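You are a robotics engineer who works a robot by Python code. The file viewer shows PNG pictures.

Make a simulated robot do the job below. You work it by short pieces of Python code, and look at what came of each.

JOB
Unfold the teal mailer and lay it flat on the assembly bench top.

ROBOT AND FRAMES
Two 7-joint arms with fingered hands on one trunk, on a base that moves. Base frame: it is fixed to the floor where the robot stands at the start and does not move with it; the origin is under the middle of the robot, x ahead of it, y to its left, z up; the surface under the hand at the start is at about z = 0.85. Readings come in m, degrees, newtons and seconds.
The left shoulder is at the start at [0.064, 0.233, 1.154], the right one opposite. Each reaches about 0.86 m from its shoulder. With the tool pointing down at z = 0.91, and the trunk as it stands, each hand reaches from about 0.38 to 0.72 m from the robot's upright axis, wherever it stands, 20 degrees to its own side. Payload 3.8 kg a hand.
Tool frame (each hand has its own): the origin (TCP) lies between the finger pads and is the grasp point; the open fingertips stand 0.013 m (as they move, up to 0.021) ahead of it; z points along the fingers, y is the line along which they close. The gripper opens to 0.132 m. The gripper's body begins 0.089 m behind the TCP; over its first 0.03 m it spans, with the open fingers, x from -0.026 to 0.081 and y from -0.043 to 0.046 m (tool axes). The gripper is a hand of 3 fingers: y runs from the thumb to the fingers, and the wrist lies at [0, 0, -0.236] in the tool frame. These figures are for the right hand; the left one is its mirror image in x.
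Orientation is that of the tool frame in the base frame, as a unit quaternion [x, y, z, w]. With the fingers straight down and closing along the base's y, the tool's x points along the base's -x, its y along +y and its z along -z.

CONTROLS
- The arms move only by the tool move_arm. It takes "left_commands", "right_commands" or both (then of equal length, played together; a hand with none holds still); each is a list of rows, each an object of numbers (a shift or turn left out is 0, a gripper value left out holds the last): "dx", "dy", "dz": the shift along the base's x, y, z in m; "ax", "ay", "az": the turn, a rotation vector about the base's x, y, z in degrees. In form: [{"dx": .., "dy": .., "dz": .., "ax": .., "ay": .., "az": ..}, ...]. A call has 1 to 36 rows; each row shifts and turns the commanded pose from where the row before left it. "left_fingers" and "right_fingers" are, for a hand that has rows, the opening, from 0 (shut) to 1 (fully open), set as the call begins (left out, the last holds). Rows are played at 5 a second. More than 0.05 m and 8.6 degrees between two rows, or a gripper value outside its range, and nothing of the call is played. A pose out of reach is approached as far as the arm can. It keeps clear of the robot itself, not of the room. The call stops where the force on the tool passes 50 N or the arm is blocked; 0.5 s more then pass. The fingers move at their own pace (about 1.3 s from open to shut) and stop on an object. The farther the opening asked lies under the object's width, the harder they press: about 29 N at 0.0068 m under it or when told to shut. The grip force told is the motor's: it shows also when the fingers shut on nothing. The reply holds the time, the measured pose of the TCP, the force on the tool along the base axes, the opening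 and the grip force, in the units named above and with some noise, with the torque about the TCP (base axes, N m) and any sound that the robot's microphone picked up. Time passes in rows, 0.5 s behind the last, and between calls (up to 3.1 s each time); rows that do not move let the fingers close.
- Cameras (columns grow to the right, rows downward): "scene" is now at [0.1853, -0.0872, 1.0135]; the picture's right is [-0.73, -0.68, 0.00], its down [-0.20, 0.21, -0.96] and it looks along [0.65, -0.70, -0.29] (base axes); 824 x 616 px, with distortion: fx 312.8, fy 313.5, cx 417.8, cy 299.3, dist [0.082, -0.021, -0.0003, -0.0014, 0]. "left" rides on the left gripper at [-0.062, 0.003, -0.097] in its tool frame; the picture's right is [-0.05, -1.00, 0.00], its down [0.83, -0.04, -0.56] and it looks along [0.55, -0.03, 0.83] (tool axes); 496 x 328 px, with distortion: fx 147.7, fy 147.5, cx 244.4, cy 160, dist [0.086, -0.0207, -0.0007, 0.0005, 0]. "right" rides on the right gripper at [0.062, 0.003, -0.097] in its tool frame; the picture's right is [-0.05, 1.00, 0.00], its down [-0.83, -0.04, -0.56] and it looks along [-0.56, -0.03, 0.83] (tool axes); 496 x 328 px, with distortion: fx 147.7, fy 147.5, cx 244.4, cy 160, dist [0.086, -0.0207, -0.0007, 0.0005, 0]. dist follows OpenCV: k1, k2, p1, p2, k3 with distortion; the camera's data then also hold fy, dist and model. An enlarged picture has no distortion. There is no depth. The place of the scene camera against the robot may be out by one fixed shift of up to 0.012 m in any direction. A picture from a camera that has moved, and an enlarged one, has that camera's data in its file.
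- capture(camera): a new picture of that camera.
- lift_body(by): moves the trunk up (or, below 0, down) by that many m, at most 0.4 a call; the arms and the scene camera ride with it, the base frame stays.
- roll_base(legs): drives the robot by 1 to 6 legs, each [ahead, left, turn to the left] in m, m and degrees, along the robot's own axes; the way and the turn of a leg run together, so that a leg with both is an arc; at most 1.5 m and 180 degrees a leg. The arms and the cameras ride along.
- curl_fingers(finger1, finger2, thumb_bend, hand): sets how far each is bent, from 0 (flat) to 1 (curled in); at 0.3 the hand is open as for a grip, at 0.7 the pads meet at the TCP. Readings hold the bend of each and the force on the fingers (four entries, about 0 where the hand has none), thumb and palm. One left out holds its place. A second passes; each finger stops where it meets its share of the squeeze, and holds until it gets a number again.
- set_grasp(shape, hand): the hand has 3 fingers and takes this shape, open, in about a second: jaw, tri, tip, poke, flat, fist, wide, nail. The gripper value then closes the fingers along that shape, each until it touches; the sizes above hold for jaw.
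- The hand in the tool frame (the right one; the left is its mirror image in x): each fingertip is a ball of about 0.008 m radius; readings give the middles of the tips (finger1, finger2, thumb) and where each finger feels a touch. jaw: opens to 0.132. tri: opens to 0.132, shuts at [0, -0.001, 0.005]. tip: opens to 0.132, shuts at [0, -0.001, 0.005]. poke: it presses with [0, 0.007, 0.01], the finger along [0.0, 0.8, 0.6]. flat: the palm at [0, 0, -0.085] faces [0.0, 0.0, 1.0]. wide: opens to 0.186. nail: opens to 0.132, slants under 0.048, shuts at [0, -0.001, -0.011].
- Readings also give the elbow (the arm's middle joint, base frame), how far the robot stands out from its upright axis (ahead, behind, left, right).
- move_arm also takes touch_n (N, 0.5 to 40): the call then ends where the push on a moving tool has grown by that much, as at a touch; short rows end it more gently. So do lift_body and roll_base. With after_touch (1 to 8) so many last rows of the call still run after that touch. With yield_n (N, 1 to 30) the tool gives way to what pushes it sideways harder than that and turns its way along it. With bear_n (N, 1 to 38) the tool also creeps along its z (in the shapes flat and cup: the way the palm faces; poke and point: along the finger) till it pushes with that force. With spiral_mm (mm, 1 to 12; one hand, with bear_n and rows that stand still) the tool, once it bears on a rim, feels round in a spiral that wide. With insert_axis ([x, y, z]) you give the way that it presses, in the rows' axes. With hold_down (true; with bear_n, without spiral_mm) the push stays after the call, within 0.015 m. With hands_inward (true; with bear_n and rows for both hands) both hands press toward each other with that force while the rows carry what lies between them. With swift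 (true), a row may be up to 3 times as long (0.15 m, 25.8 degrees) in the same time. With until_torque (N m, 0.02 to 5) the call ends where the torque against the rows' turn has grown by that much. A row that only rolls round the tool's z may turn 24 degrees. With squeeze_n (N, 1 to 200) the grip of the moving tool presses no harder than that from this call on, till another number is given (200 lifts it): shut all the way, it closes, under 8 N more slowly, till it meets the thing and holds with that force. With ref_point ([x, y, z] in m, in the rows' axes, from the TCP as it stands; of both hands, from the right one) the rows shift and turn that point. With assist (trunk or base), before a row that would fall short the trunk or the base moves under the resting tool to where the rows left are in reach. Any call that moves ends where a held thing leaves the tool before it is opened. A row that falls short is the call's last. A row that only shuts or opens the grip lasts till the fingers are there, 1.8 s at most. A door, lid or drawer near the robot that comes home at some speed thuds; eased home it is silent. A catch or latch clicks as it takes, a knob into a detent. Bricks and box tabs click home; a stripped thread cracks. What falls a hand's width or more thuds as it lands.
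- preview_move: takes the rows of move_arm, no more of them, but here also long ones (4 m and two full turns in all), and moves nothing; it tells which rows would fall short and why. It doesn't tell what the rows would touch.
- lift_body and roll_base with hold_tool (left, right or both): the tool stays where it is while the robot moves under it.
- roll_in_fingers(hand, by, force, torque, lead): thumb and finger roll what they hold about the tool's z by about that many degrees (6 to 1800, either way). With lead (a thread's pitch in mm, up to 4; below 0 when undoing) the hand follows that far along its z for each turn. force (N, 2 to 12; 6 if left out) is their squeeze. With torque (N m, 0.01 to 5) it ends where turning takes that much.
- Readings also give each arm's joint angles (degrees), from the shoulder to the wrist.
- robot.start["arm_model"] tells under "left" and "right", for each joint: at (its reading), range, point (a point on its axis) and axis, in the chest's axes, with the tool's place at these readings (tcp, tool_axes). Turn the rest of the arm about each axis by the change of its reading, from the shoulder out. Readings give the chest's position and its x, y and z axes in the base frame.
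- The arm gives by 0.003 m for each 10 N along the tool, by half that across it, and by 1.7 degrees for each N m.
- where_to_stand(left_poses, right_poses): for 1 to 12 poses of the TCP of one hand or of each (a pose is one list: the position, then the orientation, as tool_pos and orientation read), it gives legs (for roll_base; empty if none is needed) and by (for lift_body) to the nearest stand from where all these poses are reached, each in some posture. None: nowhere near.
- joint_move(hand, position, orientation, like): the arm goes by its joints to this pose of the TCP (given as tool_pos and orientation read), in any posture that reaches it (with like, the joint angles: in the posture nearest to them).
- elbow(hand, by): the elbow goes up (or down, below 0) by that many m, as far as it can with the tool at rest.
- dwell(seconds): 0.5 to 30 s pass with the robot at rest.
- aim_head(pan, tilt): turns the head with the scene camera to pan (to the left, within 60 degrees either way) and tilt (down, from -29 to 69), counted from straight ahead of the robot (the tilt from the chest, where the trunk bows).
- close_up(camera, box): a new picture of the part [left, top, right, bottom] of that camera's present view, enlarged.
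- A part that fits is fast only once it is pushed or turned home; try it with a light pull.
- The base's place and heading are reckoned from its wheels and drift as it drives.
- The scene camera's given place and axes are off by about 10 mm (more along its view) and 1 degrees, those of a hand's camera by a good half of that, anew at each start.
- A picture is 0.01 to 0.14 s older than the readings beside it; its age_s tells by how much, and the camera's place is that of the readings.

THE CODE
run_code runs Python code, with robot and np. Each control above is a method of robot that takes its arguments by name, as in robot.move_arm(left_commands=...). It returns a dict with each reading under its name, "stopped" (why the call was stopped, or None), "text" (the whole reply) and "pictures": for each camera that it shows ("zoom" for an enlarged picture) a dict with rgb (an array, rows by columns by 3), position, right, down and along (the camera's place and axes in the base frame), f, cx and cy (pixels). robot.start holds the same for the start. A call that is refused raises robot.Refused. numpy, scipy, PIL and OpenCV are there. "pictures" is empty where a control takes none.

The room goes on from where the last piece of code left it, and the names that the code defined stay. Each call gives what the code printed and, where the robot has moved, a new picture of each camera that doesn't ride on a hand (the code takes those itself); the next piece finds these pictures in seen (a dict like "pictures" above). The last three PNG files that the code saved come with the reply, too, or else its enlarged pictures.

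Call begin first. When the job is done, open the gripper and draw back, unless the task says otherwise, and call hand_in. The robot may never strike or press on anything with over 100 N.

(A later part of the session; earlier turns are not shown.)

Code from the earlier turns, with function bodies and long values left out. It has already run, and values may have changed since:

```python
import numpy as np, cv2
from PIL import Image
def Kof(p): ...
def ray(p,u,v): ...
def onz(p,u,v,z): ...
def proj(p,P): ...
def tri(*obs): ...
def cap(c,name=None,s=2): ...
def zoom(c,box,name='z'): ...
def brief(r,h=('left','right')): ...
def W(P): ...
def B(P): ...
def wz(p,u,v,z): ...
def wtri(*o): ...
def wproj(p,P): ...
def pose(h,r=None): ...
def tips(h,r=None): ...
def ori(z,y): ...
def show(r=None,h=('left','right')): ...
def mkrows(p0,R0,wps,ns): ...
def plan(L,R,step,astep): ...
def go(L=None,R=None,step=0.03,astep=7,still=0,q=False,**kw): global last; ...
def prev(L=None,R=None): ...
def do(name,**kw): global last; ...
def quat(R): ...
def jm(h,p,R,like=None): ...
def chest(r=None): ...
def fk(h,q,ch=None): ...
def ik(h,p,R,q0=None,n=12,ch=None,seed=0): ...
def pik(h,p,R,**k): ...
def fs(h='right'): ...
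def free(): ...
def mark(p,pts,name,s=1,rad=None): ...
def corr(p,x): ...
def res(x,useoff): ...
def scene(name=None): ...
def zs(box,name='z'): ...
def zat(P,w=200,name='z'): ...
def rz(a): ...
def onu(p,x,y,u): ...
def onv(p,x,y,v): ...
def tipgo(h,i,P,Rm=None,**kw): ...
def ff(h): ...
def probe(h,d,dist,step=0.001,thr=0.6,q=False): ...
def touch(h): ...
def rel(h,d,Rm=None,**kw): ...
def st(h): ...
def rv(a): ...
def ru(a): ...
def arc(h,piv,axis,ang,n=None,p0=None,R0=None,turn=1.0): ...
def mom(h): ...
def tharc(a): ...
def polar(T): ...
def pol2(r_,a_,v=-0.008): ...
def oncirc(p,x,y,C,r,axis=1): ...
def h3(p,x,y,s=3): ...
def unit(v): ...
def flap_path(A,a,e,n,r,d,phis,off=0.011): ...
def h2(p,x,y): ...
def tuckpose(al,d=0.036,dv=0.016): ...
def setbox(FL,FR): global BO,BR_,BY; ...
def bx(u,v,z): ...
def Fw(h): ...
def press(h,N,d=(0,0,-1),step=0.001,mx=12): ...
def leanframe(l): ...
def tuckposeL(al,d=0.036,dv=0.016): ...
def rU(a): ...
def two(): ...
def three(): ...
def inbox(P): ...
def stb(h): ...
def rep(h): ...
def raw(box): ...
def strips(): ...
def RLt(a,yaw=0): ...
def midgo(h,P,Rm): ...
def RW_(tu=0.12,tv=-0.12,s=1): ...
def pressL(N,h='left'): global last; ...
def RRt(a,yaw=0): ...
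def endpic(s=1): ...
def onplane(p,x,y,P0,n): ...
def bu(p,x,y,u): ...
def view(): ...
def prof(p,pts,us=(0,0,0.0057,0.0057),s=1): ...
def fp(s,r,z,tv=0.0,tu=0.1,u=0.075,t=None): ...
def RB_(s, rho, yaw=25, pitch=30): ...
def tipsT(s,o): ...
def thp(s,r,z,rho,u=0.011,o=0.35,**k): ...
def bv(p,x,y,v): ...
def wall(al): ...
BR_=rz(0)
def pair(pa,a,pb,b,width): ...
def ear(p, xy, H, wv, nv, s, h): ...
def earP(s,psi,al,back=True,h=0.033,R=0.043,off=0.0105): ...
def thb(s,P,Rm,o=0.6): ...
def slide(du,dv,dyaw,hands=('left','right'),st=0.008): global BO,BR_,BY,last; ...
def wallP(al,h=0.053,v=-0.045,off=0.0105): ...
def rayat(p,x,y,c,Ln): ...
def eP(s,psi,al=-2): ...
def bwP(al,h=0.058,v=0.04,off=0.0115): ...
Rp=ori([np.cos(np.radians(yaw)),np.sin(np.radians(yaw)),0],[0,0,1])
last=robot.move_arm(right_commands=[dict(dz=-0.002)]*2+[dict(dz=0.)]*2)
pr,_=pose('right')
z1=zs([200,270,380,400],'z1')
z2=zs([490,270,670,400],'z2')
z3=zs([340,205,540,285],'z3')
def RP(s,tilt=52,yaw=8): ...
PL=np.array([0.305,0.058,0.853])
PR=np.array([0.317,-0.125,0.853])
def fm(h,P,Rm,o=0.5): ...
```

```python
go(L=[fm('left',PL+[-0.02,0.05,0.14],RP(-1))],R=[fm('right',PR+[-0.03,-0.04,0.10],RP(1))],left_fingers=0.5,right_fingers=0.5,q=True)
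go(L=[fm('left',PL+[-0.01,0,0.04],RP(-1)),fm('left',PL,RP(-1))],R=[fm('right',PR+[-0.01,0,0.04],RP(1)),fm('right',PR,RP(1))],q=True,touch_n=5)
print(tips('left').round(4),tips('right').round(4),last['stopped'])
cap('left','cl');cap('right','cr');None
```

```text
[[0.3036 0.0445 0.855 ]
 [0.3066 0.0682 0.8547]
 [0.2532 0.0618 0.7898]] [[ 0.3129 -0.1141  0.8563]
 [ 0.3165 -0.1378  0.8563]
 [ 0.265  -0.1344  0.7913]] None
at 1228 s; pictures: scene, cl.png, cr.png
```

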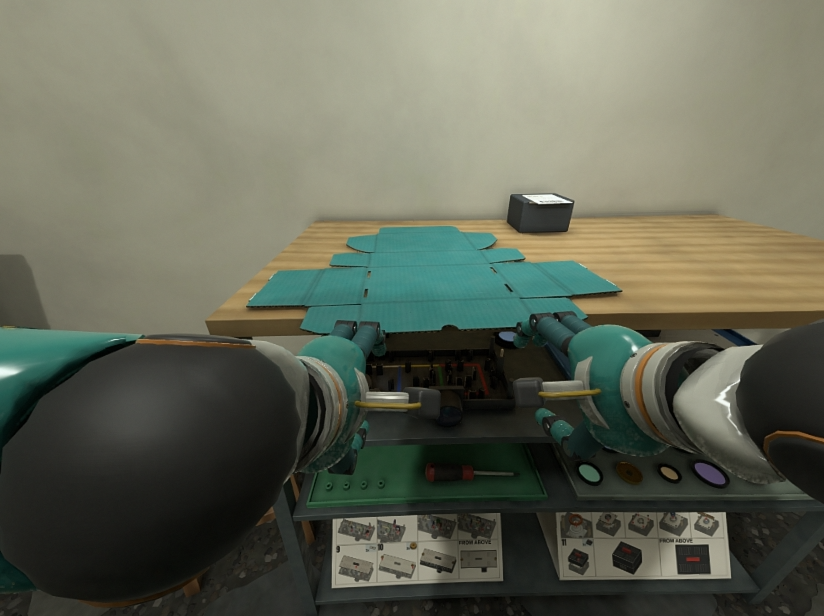

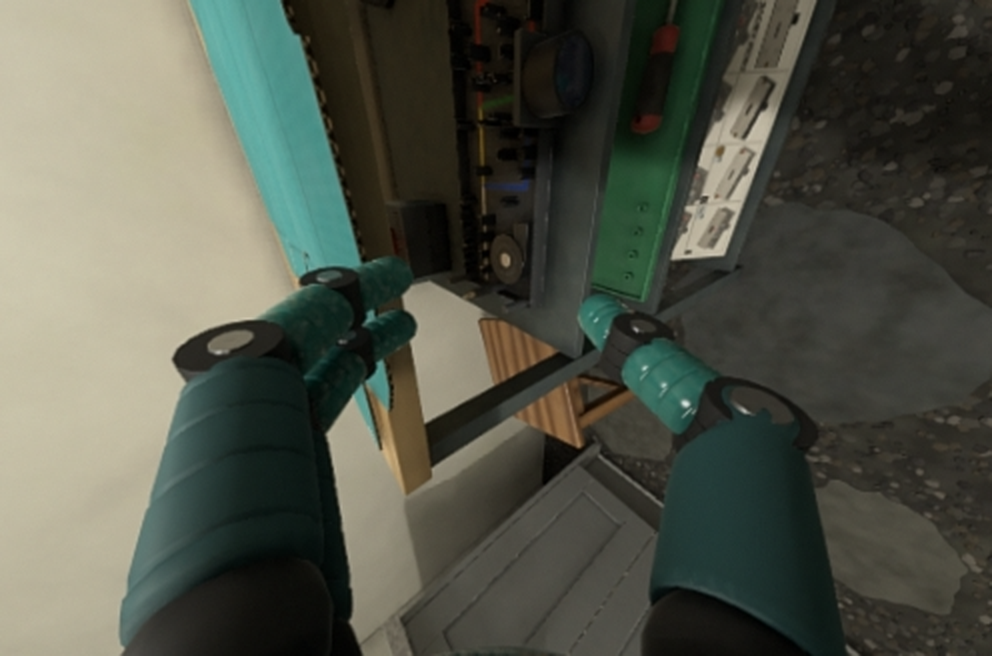

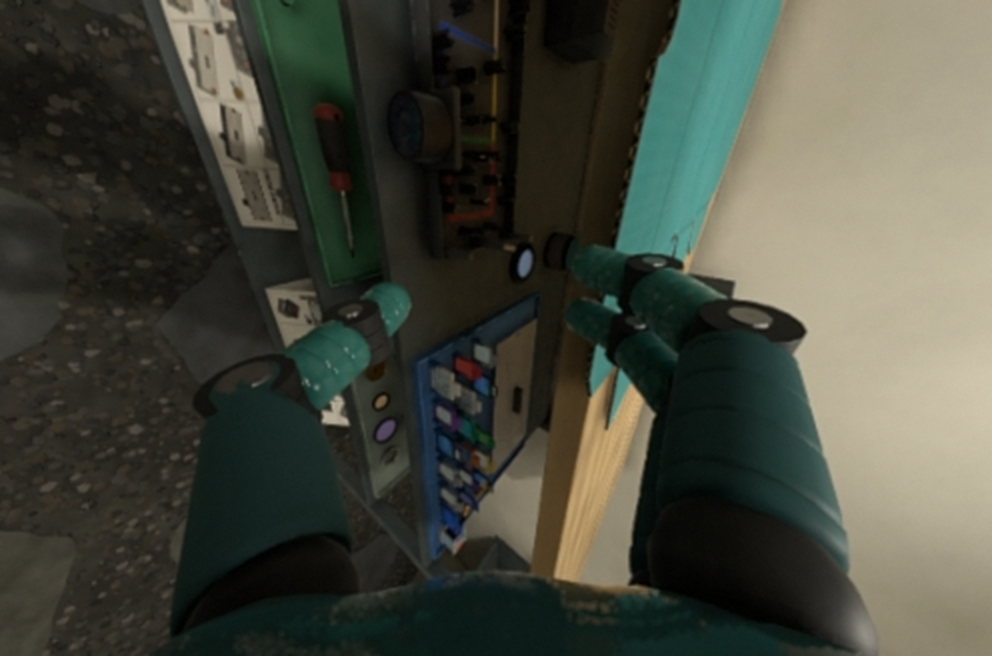

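```python
def mv(dl,dr,step=0.004,**kw):
    go(L=(pose('left')[0]+dl,None),R=(pose('right')[0]+dr,None),step=step,q=True,**kw)
    print(tips('left')[:2].round(4).tolist(),ff('left'),Fw('left').round(1),'|',tips('right')[:2].round(4).tolist(),ff('right'),Fw('right').round(1),last['stopped'])
mv(np.array([0.005,0,-0.002]),np.array([0.005,0,-0.003]))
mv(np.array([0.03,0.003,0]),np.array([0.024,0.003,0]),touch_n=6)
z1=zs([290,280,450,380],'z1'); z2=zs([470,280,630,380],'z2')
```

```text
[[0.3082, 0.0466, 0.8517], [0.3111, 0.0703, 0.8513]] [0.  0.  0.1] [-0.1  0.4 -0.6] | [[0.319, -0.113, 0.8509], [0.3227, -0.1367, 0.8509]] [0.  0.1 0. ] [-1.5  0.4  0.9] None
[[0.3381, 0.0487, 0.8524], [0.341, 0.0724, 0.8521]] [0.  0.4 0. ] [-0.9  0.3 -0.1] | [[0.343, -0.1114, 0.8508], [0.3467, -0.1351, 0.8508]] [0. 0. 0.] [ 1.2 -0.2 -0.8] None
at 1231 s; pictures: scene, z1.png, z2.png
```

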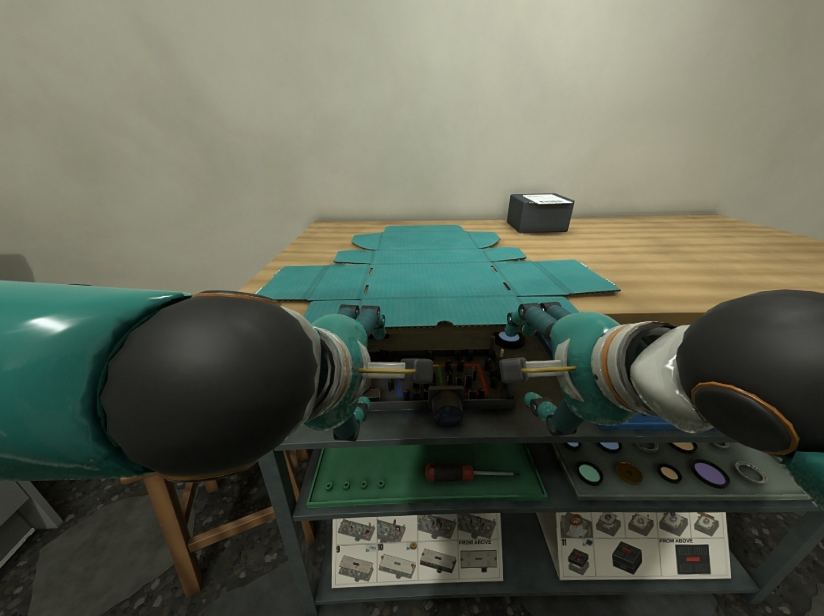

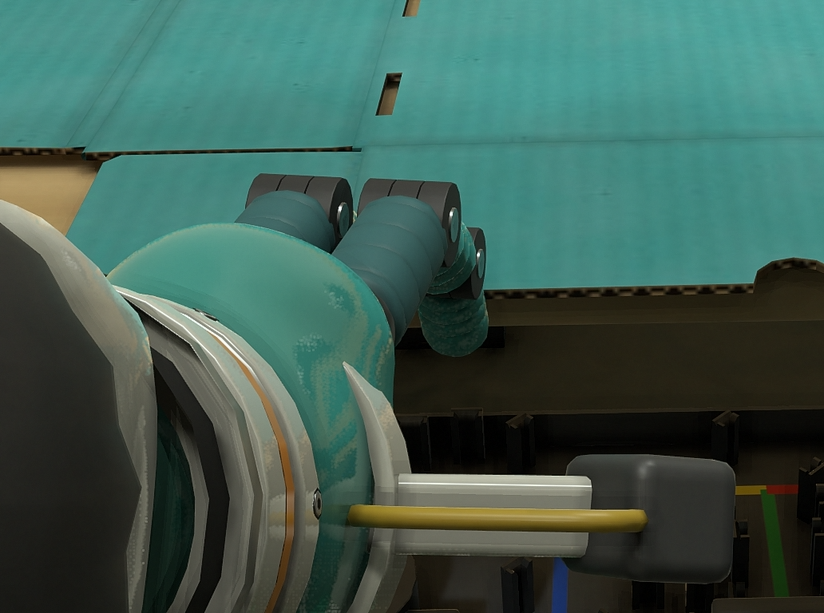

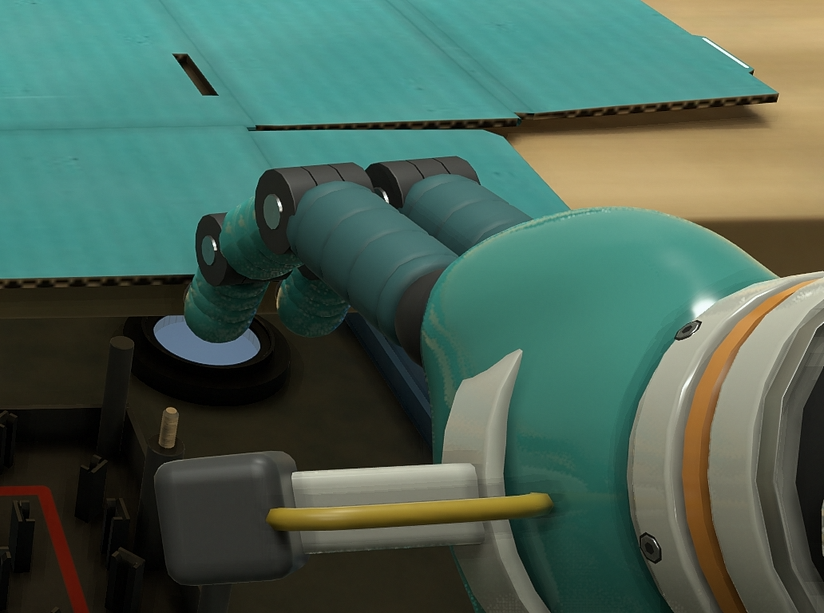

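```python
print(wz(z1,360,149,.856),wz(z2,248,128,.856),wz(z1,600,289,.853),wz(z2,100,279,.853))
mv(np.array([0.020,0.001,0]),np.array([0.019,0.001,0]),touch_n=4)
z1=zs([290,270,450,370],'z1'); z2=zs([470,270,630,370],'z2'); z3=zs([340,205,540,285],'z3')
```

```text
[0.4133 0.083  0.856 ] [ 0.4216 -0.1403  0.856 ] [0.347  0.0162 0.853 ] [ 0.3504 -0.0856  0.853 ]
[[0.3573, 0.0509, 0.8532], [0.3602, 0.0746, 0.8529]] [0.  0.3 0. ] [-0.9 -0.2  0.2] | [[0.3624, -0.1102, 0.8508], [0.3661, -0.1339, 0.8508]] [0.  0.1 0. ] [-0.1 -0.5 -0.1] None
at 1233 s; pictures: scene, z1.png, z2.png, z3.png
```

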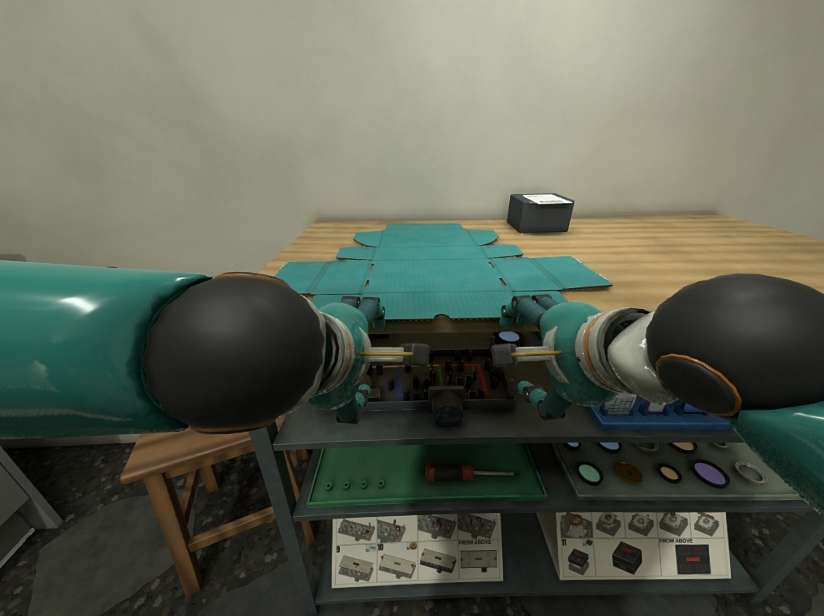

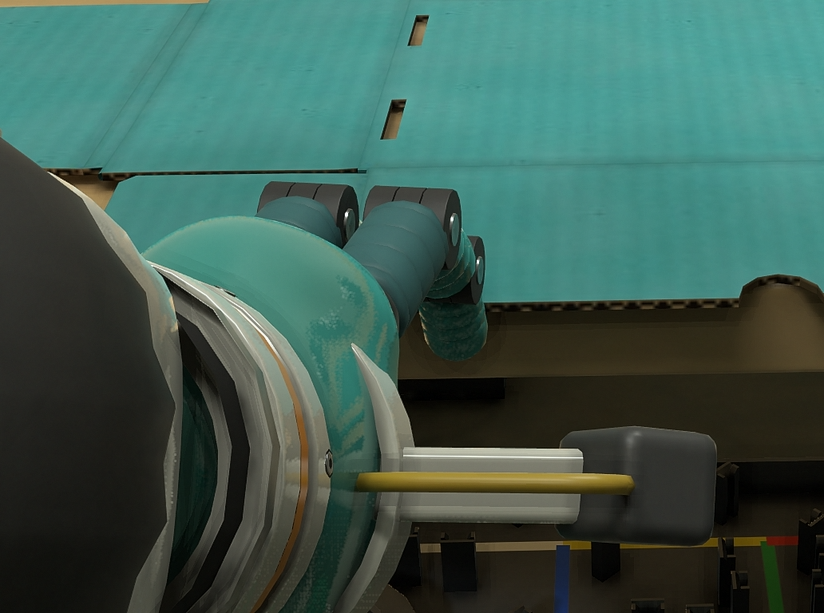

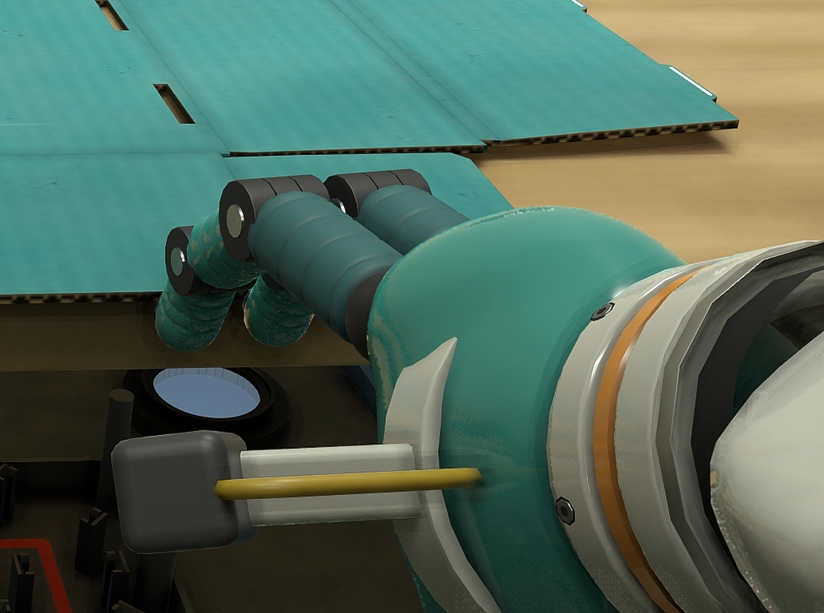

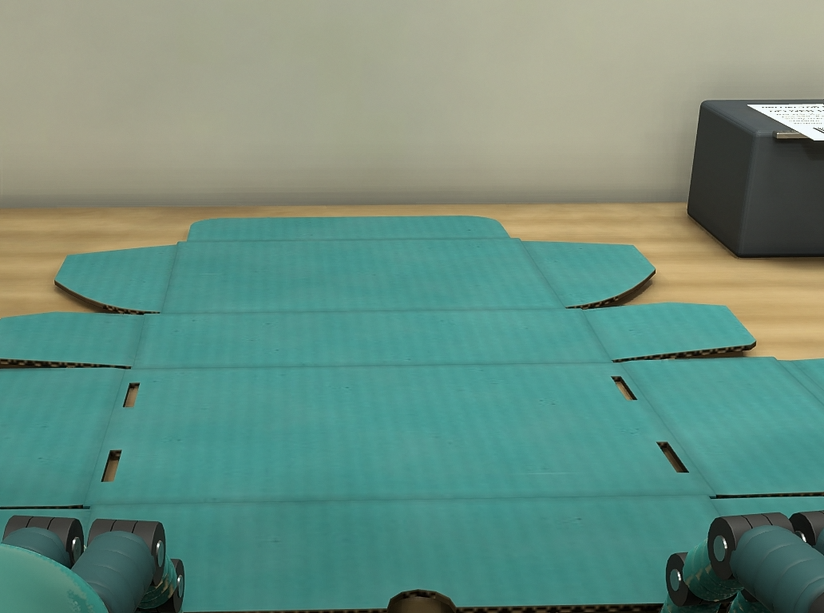

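```python
mv(np.array([-0.006,0,0]),np.array([-0.006,0,0]))
mv(np.array([0,0,0.016]),np.array([0,0,0.018]))
mv(np.array([0.036,0,0]),np.array([0.036,0,0]),step=0.01)
log={'left':[],'right':[]}
for i in range(14):
    c={}
    for h in ('left','right'):
        f=sum(ff(h)[:2]); log[h].append((round(float(tips(h)[:2,2].mean()),4),round(float(f),1)))
        c[h+'_commands']=[dict(dz=-0.001 if f<2.5 else 0.),dict(dz=0.)]
    if all(log[h][-1][1]>=2.5 for h in log): break
    last=robot.move_arm(**c)
print(log); print(touch('left'),touch('right'),tips('left'),tips('right'))
```

```text
[[0.3514, 0.0511, 0.8533], [0.3543, 0.0748, 0.853]] [0.1 0.1 0. ] [ 0.8  0.9 -0.1] | [[0.3566, -0.1093, 0.8512], [0.3603, -0.133, 0.8512]] [0.  0.1 0.1] [-0.3 -0.3  0. ] None
[[0.3521, 0.0522, 0.8685], [0.355, 0.0759, 0.8682]] [0.  0.1 0. ] [-0.3  0.3  0. ] | [[0.3563, -0.1101, 0.8678], [0.3599, -0.1339, 0.8678]] [0.  0.  0.1] [-0.6  0.6  0.2] None
[[0.3874, 0.0504, 0.8689], [0.3903, 0.0742, 0.8686]] [0.1 0.  0. ] [-0.1  0.2  0.2] | [[0.3928, -0.1103, 0.8678], [0.3965, -0.134, 0.8678]] [0. 0. 0.] [ 0.2  0.1 -1.2] None
{'left': [(0.8688, 0.1), (0.8691, 0.0), (0.8677, 0.1), (0.8672, 0.0), (0.8641, 0.2), (0.8648, 0.1), (0.8618, 0.1), (0.8617, 0.1), (0.8614, 0.3), (0.8607, 0.7), (0.861, 1.5), (0.8605, 2.7)], 'right': [(0.8678, 0.0), (0.8684, 0.2), (0.8663, 0.1), (0.8649, 0.1), (0.864, 0.0), (0.8636, 0.1), (0.8624, 0.0), (0.8611, 0.2), (0.8602, 0.8), (0.8618, 1.7), (0.8609, 2.4), (0.8596, 3.7)]}
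[[0.3876, 0.0513, 0.8534], [0.3892, 0.0747, 0.8534], None] [[0.3932, -0.1109, 0.8523], [0.3975, -0.1339, 0.853], None] [[0.3876 0.0509 0.8605]
 [0.3911 0.0758 0.8605]
 [0.3369 0.0685 0.7946]] [[ 0.3939 -0.111   0.8595]
 [ 0.3985 -0.1349  0.8597]
 [ 0.3454 -0.1311  0.7936]]
at 1243 s; pictures: scene
```

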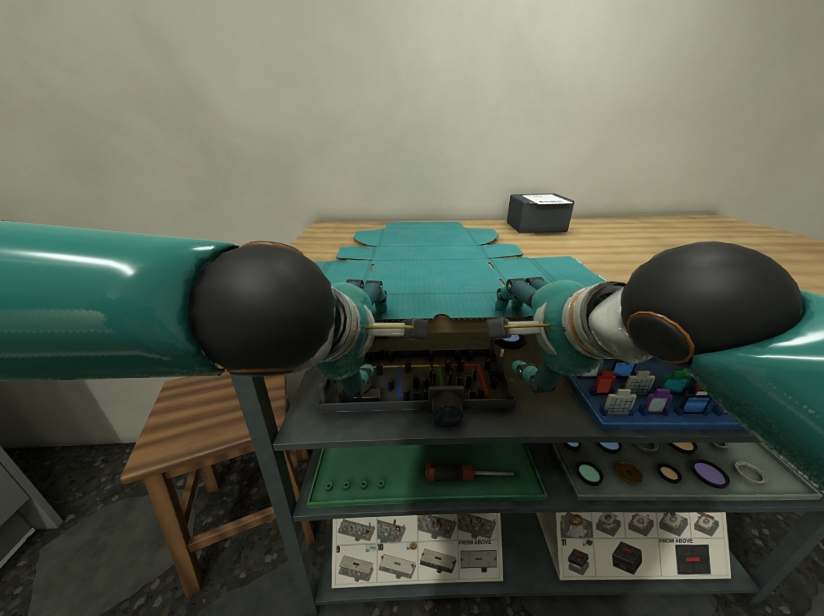

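```python
def rows(ds):
    out=[]
    for d in ds:
        b=np.ravel(B(np.array(d,float)))-np.ravel(B(np.zeros(3))); out.append(dict(dx=float(b[0]),dy=float(b[1]),dz=float(b[2])))
    return out
def both(dl,dr=None,**kw):
    global last
    dr=dl if dr is None else dr
    last=robot.move_arm(left_commands=rows(dl),right_commands=rows(dr),**kw)
    print(tips('left')[:2].round(4).tolist(),ff('left'),Fw('left').round(1),'|',tips('right')[:2].round(4).tolist(),ff('right'),Fw('right').round(1),last['stopped'])
both([[0,0,0.005]]*2+[[0,0,0]]+[[-0.0105,0,0]]*4+[[0,0,0]]+[[0,0,-0.005]]*2+[[0,0,0]])
both([[0.003,0,0]]*8+[[0,0,0]],touch_n=6)
z1=zs([290,260,450,360],'z1'); z2=zs([470,260,630,360],'z2'); z3=zs([340,205,540,285],'z3')
```

```text
[[0.3452, 0.0524, 0.8577], [0.3479, 0.0754, 0.8567]] [0. 0. 0.] [ 0.3 -0.6 -0.9] | [[0.35, -0.1101, 0.8575], [0.3541, -0.1337, 0.8566]] [0.1 0.1 0. ] [-0.7  0.3  0.3] None
[[0.3708, 0.0513, 0.8569], [0.3735, 0.0743, 0.8559]] [0.1 0.  0. ] [0.6 1.1 0.3] | [[0.3742, -0.1115, 0.8586], [0.3783, -0.1351, 0.8577]] [0.  0.1 0. ] [ 0.9  0.1 -0.5] None
at 1247 s; pictures: scene, z1.png, z2.png, z3.png
```

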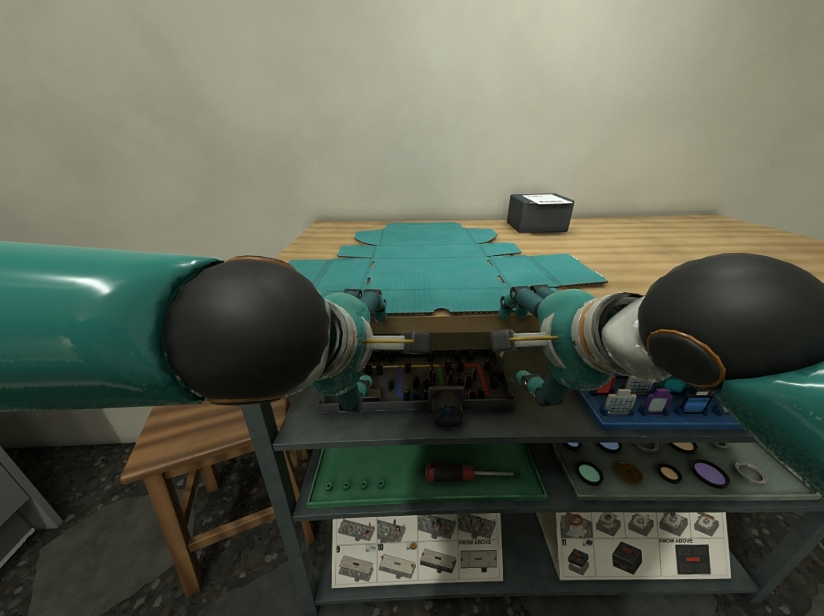

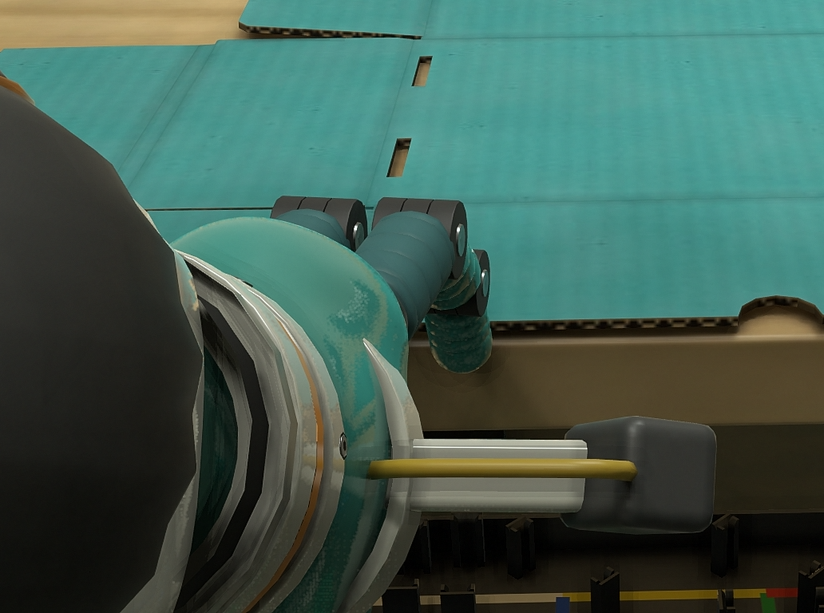

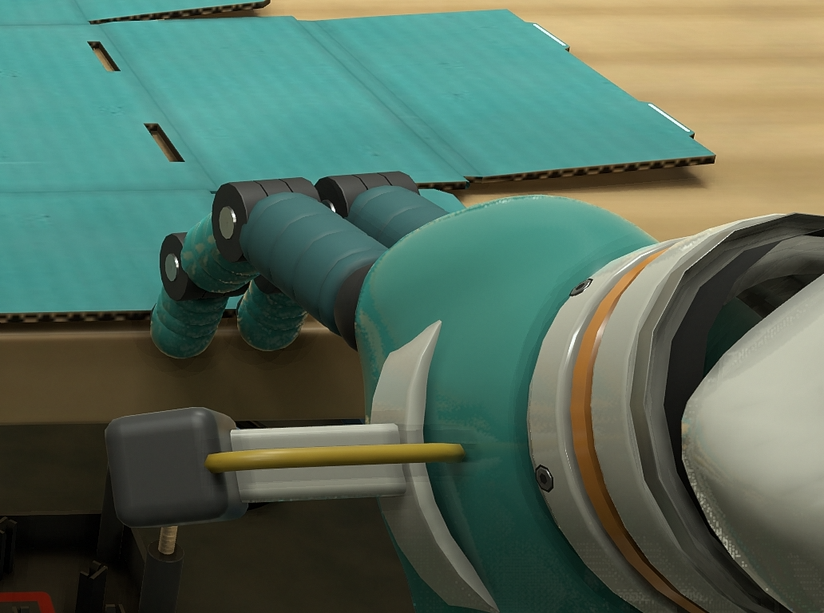

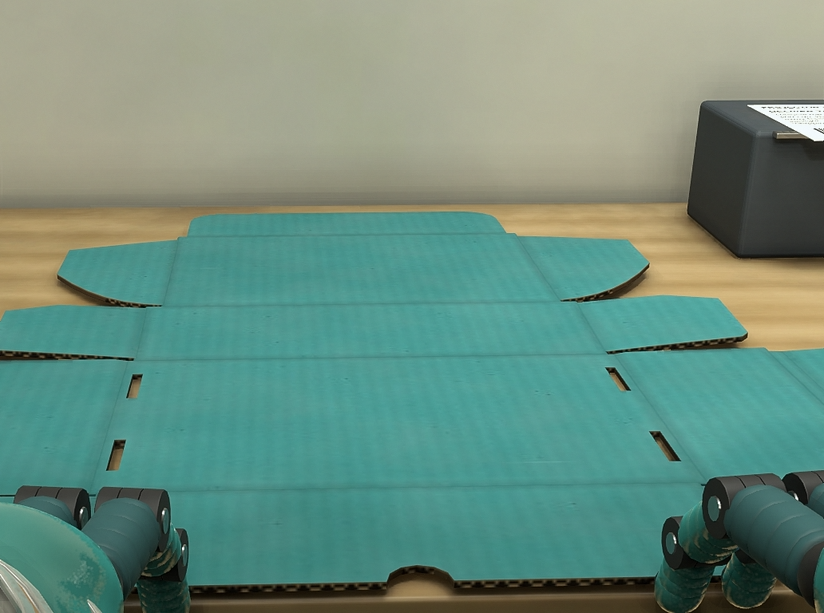

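```python
print(wz(z3,340,212.5,.853),wz(z3,340,205.5,.85))
both([[0.003,0,0.0003]]*3+[[0,0,0]],[[0.0026,0,0.0]]*3+[[0,0,0]],touch_n=6)
both([[-0.004,0,0.001]]*2+[[-0.01,0,0.01]]*3)
go(L=(pose('left')[0]+[0.03,0.2,0.12],None),R=(pose('right')[0]+[0.03,-0.2,0.12],None),q=True)
do('roll_base',legs=[[0.15,0,0]])
do('aim_head',pan=0,tilt=28)
p=scene('s0')
```

```text
[ 0.8623 -0.0137  0.853 ] [ 0.8932 -0.0143  0.85  ]
[[0.3792, 0.0532, 0.8593], [0.3817, 0.0753, 0.8586]] [0.1 0.3 0. ] [ 0.   0.  -0.9] | [[0.3802, -0.1106, 0.8581], [0.3844, -0.1343, 0.8572]] [0.  0.3 0. ] [-0.5  0.3  0.5] None
[[0.3414, 0.0525, 0.8902], [0.3439, 0.0745, 0.8895]] [0. 0. 0.] [-0.5  0.1  0.1] | [[0.3442, -0.1104, 0.891], [0.3483, -0.134, 0.8901]] [0.  0.1 0.1] [-0.3  0.4  0.1] None
at 1255 s; pictures: scene, s0.png
```

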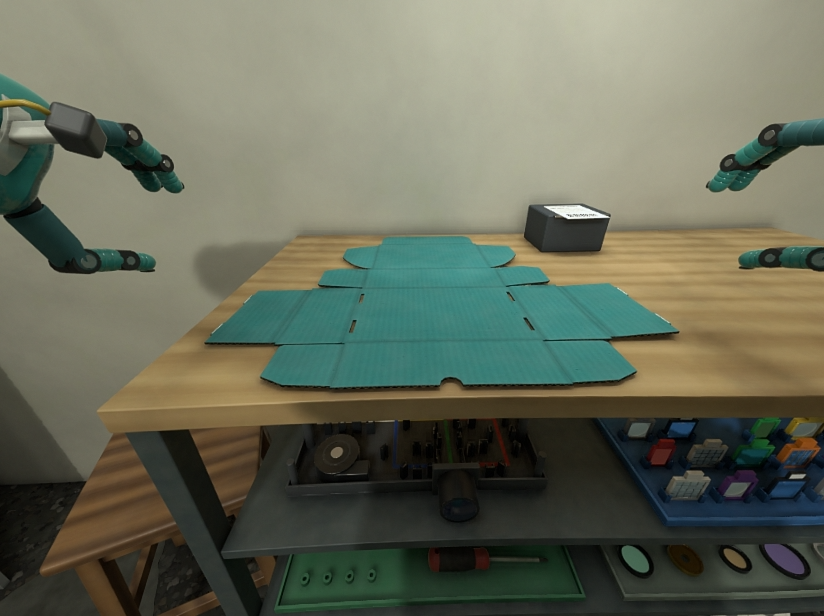

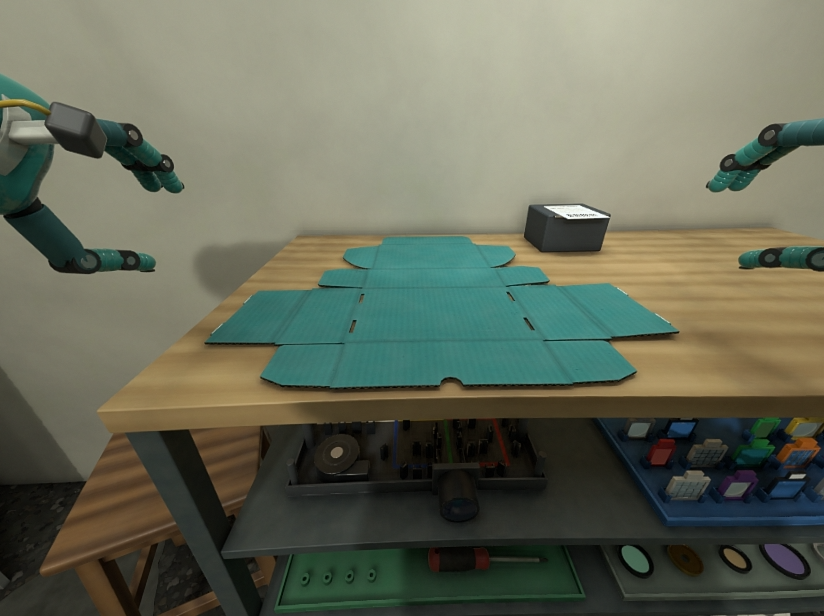

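```python
z1=zs([190,240,420,410],'z1'); z2=zs([470,240,700,410],'z2'); z3=zs([310,200,570,310],'z3')
```

```text
at 1255 s; pictures: z1.png, z2.png, z3.png
```

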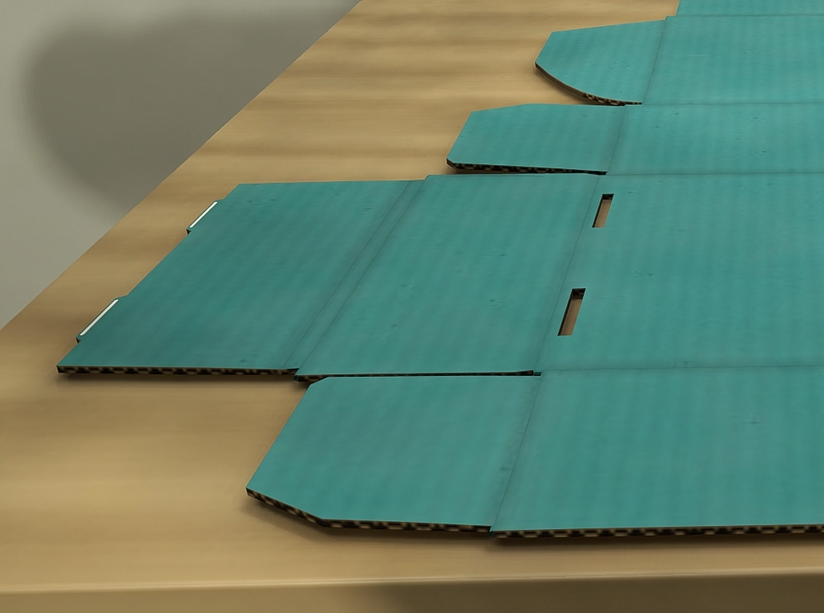

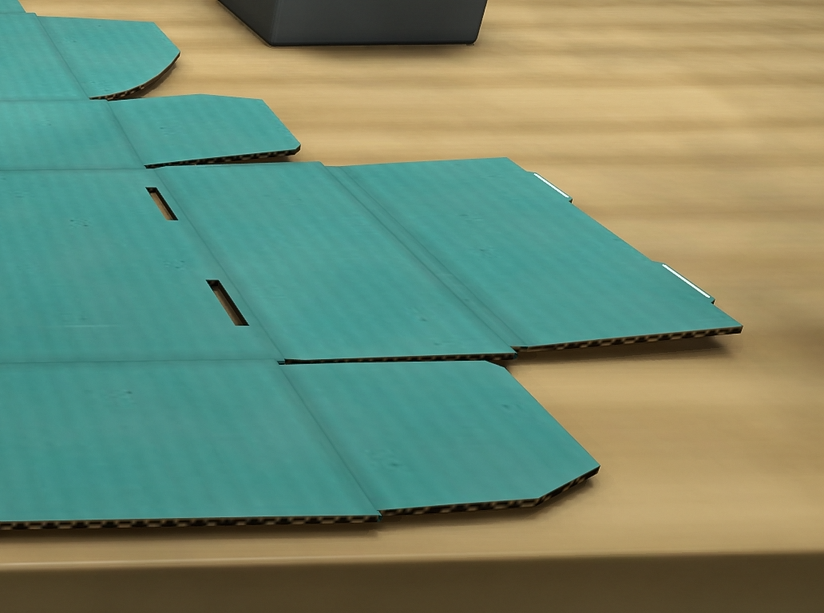

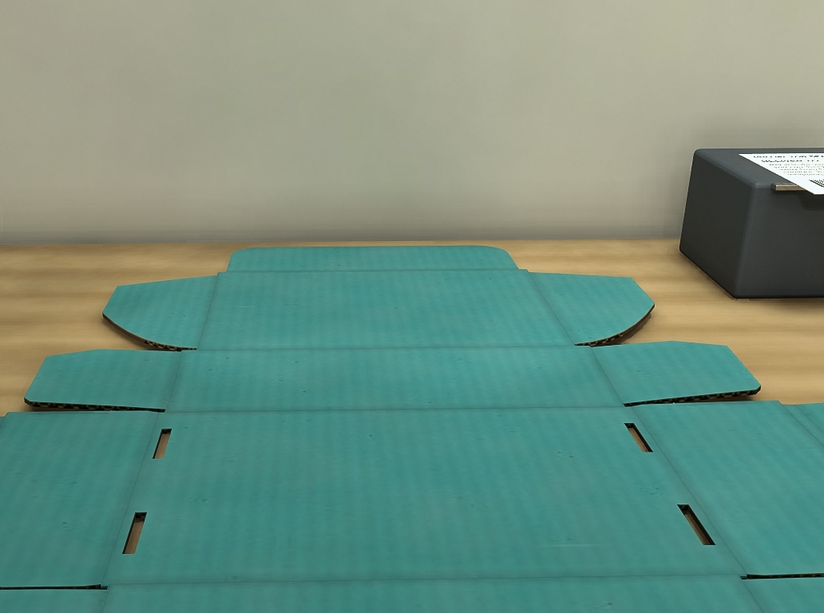

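```python
a=wz(z1,541,372,.855);b=wz(z2,279,362,.855); setbox(np.r_[a[:2],.85],np.r_[b[:2],.85])
def RT(s,tu=0.45): return BR_@ori([tu,0.2*s,-1],[1,0,0])
def tp(s,u,r,z,tu=0.45): return thb(s,bx(u,-s*r,z),RT(s,tu),0.1)
go(L=tp(-1,0.07,0.245,0.93),R=tp(1,0.07,0.245,0.93),left_fingers=0.1,right_fingers=0.1,q=True)
def press2(u,r,tu=0.45,N=5):
    global last
    go(L=tp(-1,u,r,0.885,tu),R=tp(1,u,r,0.885,tu),q=True)
    go(L=tp(-1,u,r,0.867,tu),R=tp(1,u,r,0.867,tu),step=0.005,q=True)
    for i in range(10):
        f={h:sum(ff(h)) for h in ('left','right')}
        if min(f.values())>N: break
        last=robot.move_arm(**{h+'_commands':[dict(dz=-0.0012 if f[h]<N else 0.),dict(dz=0.)] for h in f})
    do('dwell',seconds=1)
    print(u,r,inbox(tips('left'))[2],ff('left'),inbox(tips('right'))[2],ff('right'))
    last=robot.move_arm(left_commands=[dict(dz=0.003)]*4+[dict(dz=0.01)]*2,right_commands=[dict(dz=0.003)]*4+[dict(dz=0.01)]*2)
press2(0.07,0.245)
press2(0.015,0.15,tu=0.3)
press2(-0.035,0.16,tu=0.25)
press2(0.183,0.16,tu=0.6)
go(L=tp(-1,0.05,0.3,0.99),R=tp(1,0.05,0.3,0.99),q=True)
z1=zs([190,240,420,410],'z1'); z2=zs([470,240,700,410],'z2')
```

```text
box [ 0.4588 -0.0273  0.85  ] 1.0 0.2242
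0.07 0.245 [0.0718 0.2462 0.8639] [0.  0.1 6.8] [ 0.0703 -0.2443  0.8625] [0.  0.  6.9]
0.015 0.15 [0.0152 0.1521 0.8635] [0.  0.1 6.5] [ 0.0154 -0.1477  0.864 ] [0.  0.  7.6]
-0.035 0.16 [-0.0351  0.1595  0.8633] [0.  0.1 4.1] [-0.0331 -0.1581  0.8645] [0.1 0.  5.8]
0.183 0.16 [0.1833 0.1609 0.8641] [0.1 0.  7.8] [ 0.1826 -0.1602  0.864 ] [0.1 0.1 6.5]
at 1299 s; pictures: scene, z1.png, z2.png
```

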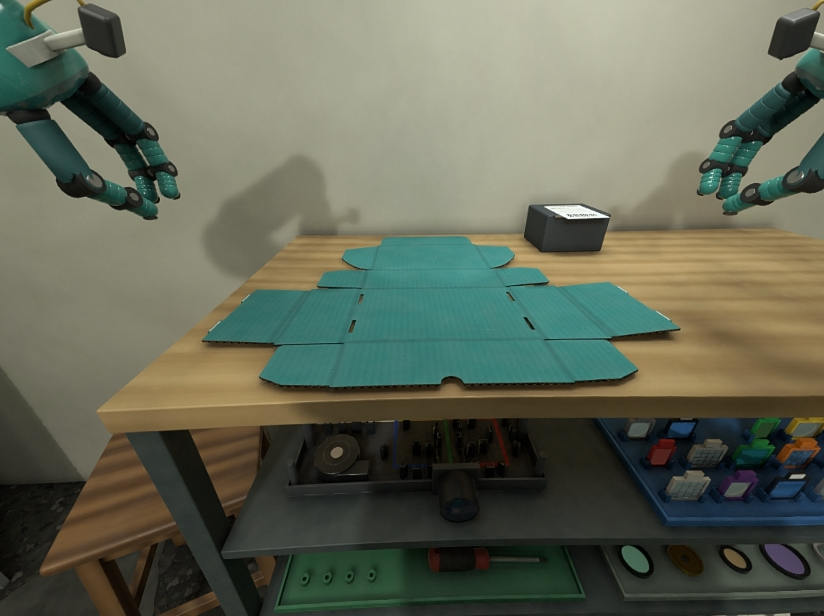

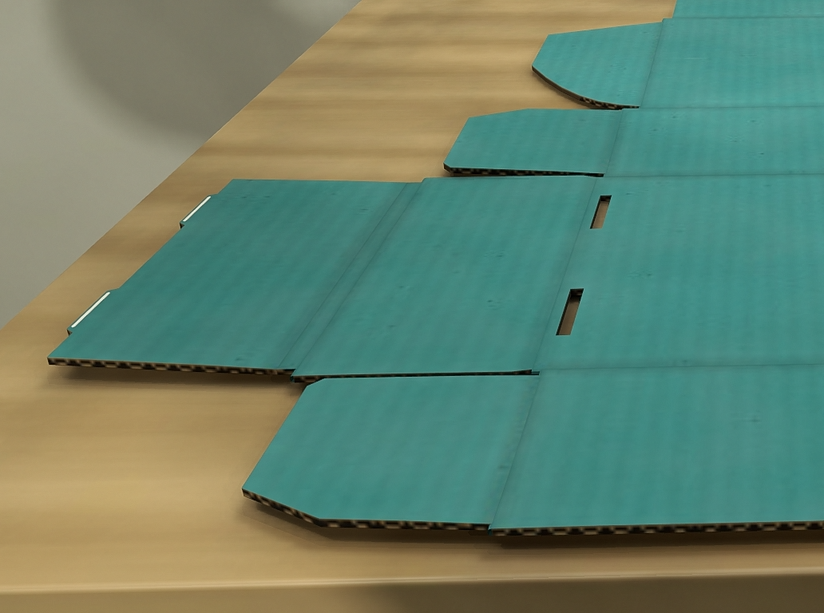

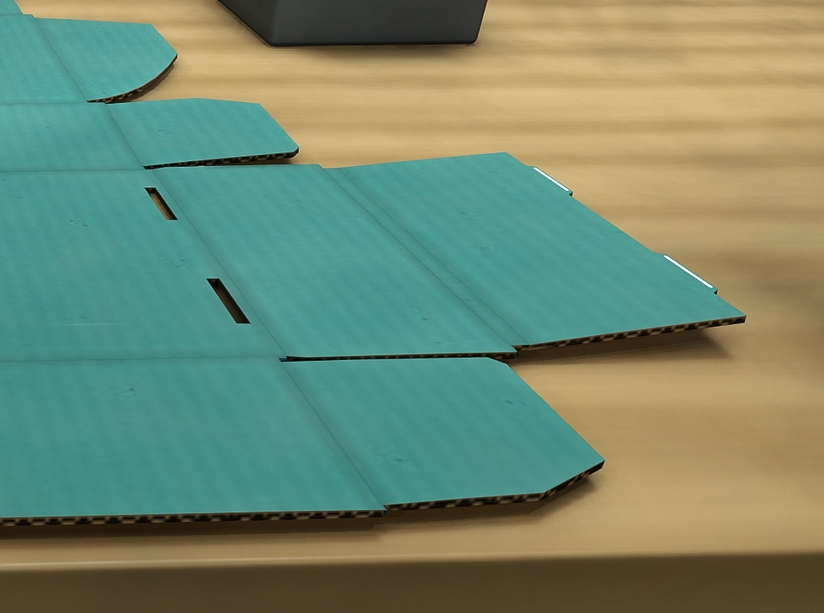

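```python
do('roll_base',legs=[[-0.13,0,0]])
yaw=33
Rp=ori([np.cos(np.radians(yaw)),np.sin(np.radians(yaw)),0],[0,0,1])
Pv=np.array([0.30,-0.03,0.853])
go(R=[(np.array([0.28,-0.15,0.97]),Rp)],right_fingers=1.0,q=True)
go(R=[(Pv+[-0.01,-0.02,0.03],Rp),(Pv,Rp)],q=True,touch_n=6); show(h=['right'])
pc=cap('right','cr'); print(W(pc['position']))
for nm,P in [('L',bx(0.07,0.2,0.855)),('C',bx(0.0,0,0.855)),('R',bx(0.07,-0.2,0.855))]:
    x,y=wproj(pc,P)[0]; print(nm,x,y)
```

```text
t=1311.5 stop=None
 right: p=[ 0.3001 -0.0296  0.8525] z=[0.84 0.55 0.  ] y=[0. 0. 1.] F=[ 0.8 -0.1 -0.4] w=0.1309 ff=[0.0, 0.0, 0.0, 0.1, 0.0, 0.1] q=[5, 15, -29, 104, 16, -3, -4]
  # right joints allow a turn about the tool's z of: [150.0, -290.0]
[ 0.1841 -0.0296  0.8556]
L 244.4357410520707 66.46295934638083
C 248.07570404945247 156.6464496044843
R 251.91268718939827 242.28059341507767
at 1311 s; pictures: scene, cr.png
```

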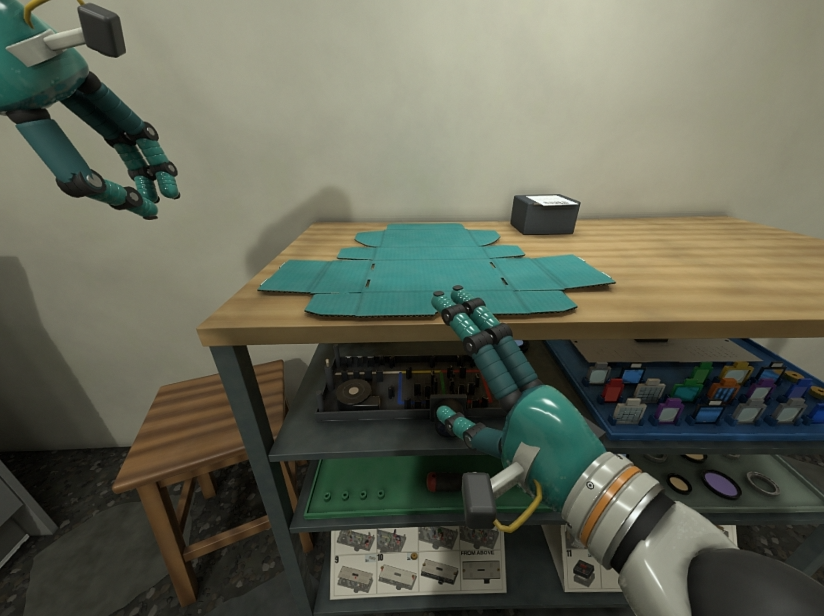

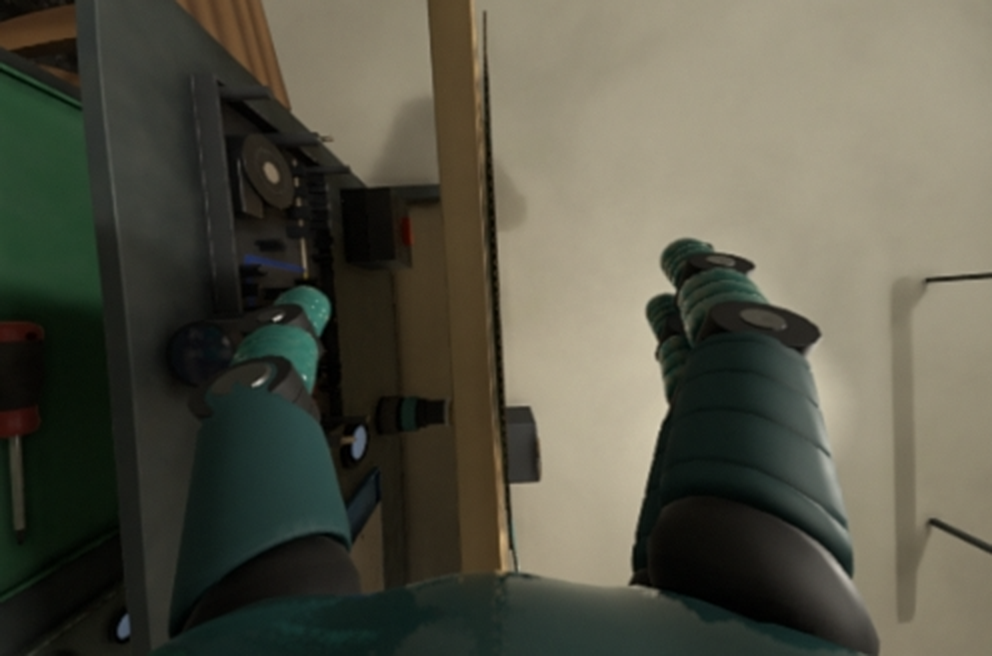

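```python
def edge(boxes,name='e'):
    ims=[];ps=[]
    for b in boxes:
        q=robot.close_up(camera='right',box=b)['pictures']['zoom']; ps.append(q)
        im=Image.fromarray(q['rgb']).rotate(90,expand=True); h=im.size[1]; im=im.crop((0,h//2-90,im.size[0],h//2+90)).resize((im.size[0]*3,540),Image.LANCZOS).crop((0,130,im.size[0]*3,410)); ims.append(im)
    out=Image.new('RGB',(ims[0].size[0],sum(i.size[1] for i in ims)));y=0
    for i in ims: out.paste(i,(0,y));y+=i.size[1]
    out.save(name+'.png'); return ps
ps=edge([[187,0,297,72],[191,65,301,137],[194,125,304,197],[199,215,309,287]])
print([q['f'] for q in ps])
```

```text
[690.1, 674.6, 668.3, 680.6]
at 1311 s; pictures: e.png
```

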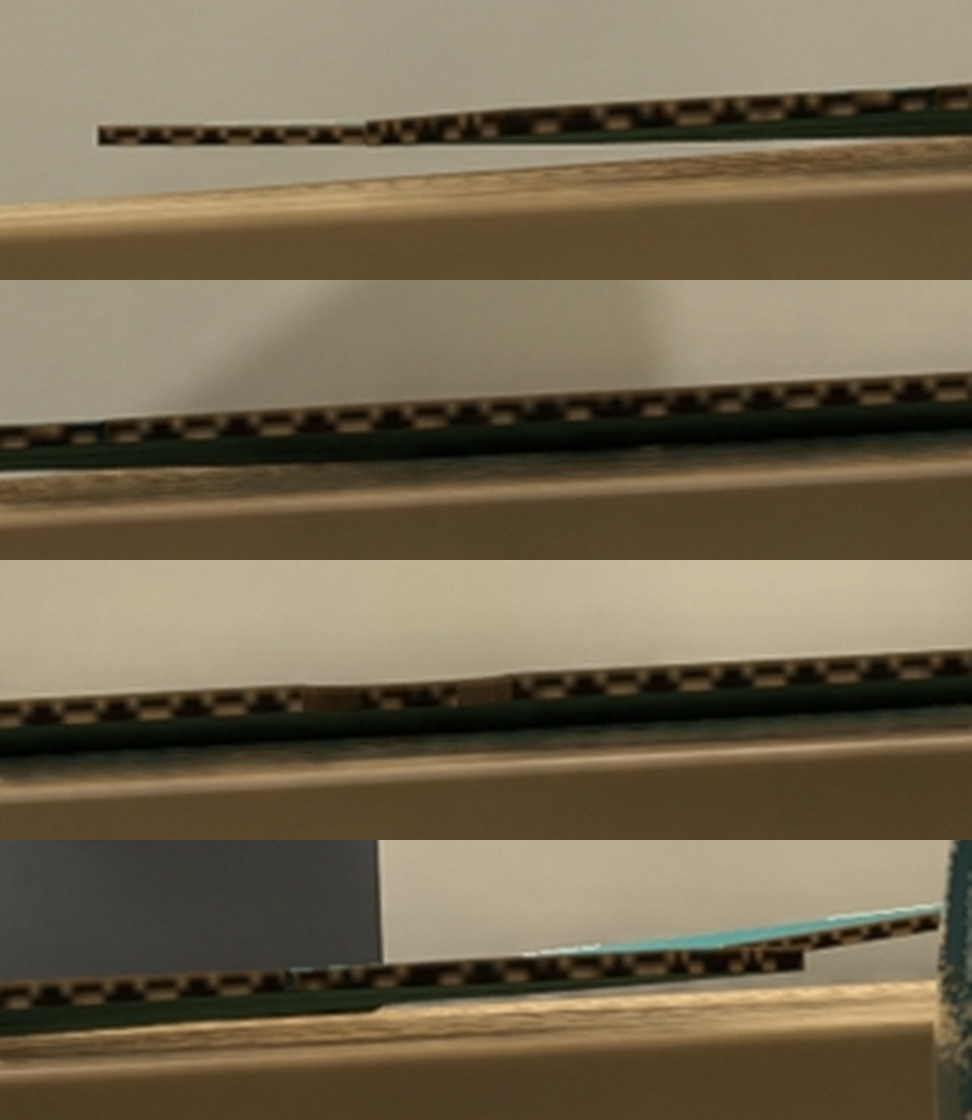

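```python
go(R=[(Pv+[-0.03,-0.04,0.02],Rp),(np.array([0.27,-0.18,1.0]),Rp)],q=True)
go(R=(np.array([0.37,-0.3,1.01]),RT(1)),right_fingers=0.1,q=True)
do('roll_base',legs=[[0.11,0,0]])
p=scene(); z1=zs([190,240,420,410],'z1'); z2=zs([470,240,700,410],'z2')
print(wproj(z1,bx(0,0.112,.857)),wproj(z2,bx(0,-0.112,.857)))
```

```text
[[557.3341 336.4958]] [[264.2628 328.1344]]
at 1318 s; pictures: scene, z1.png, z2.png
```

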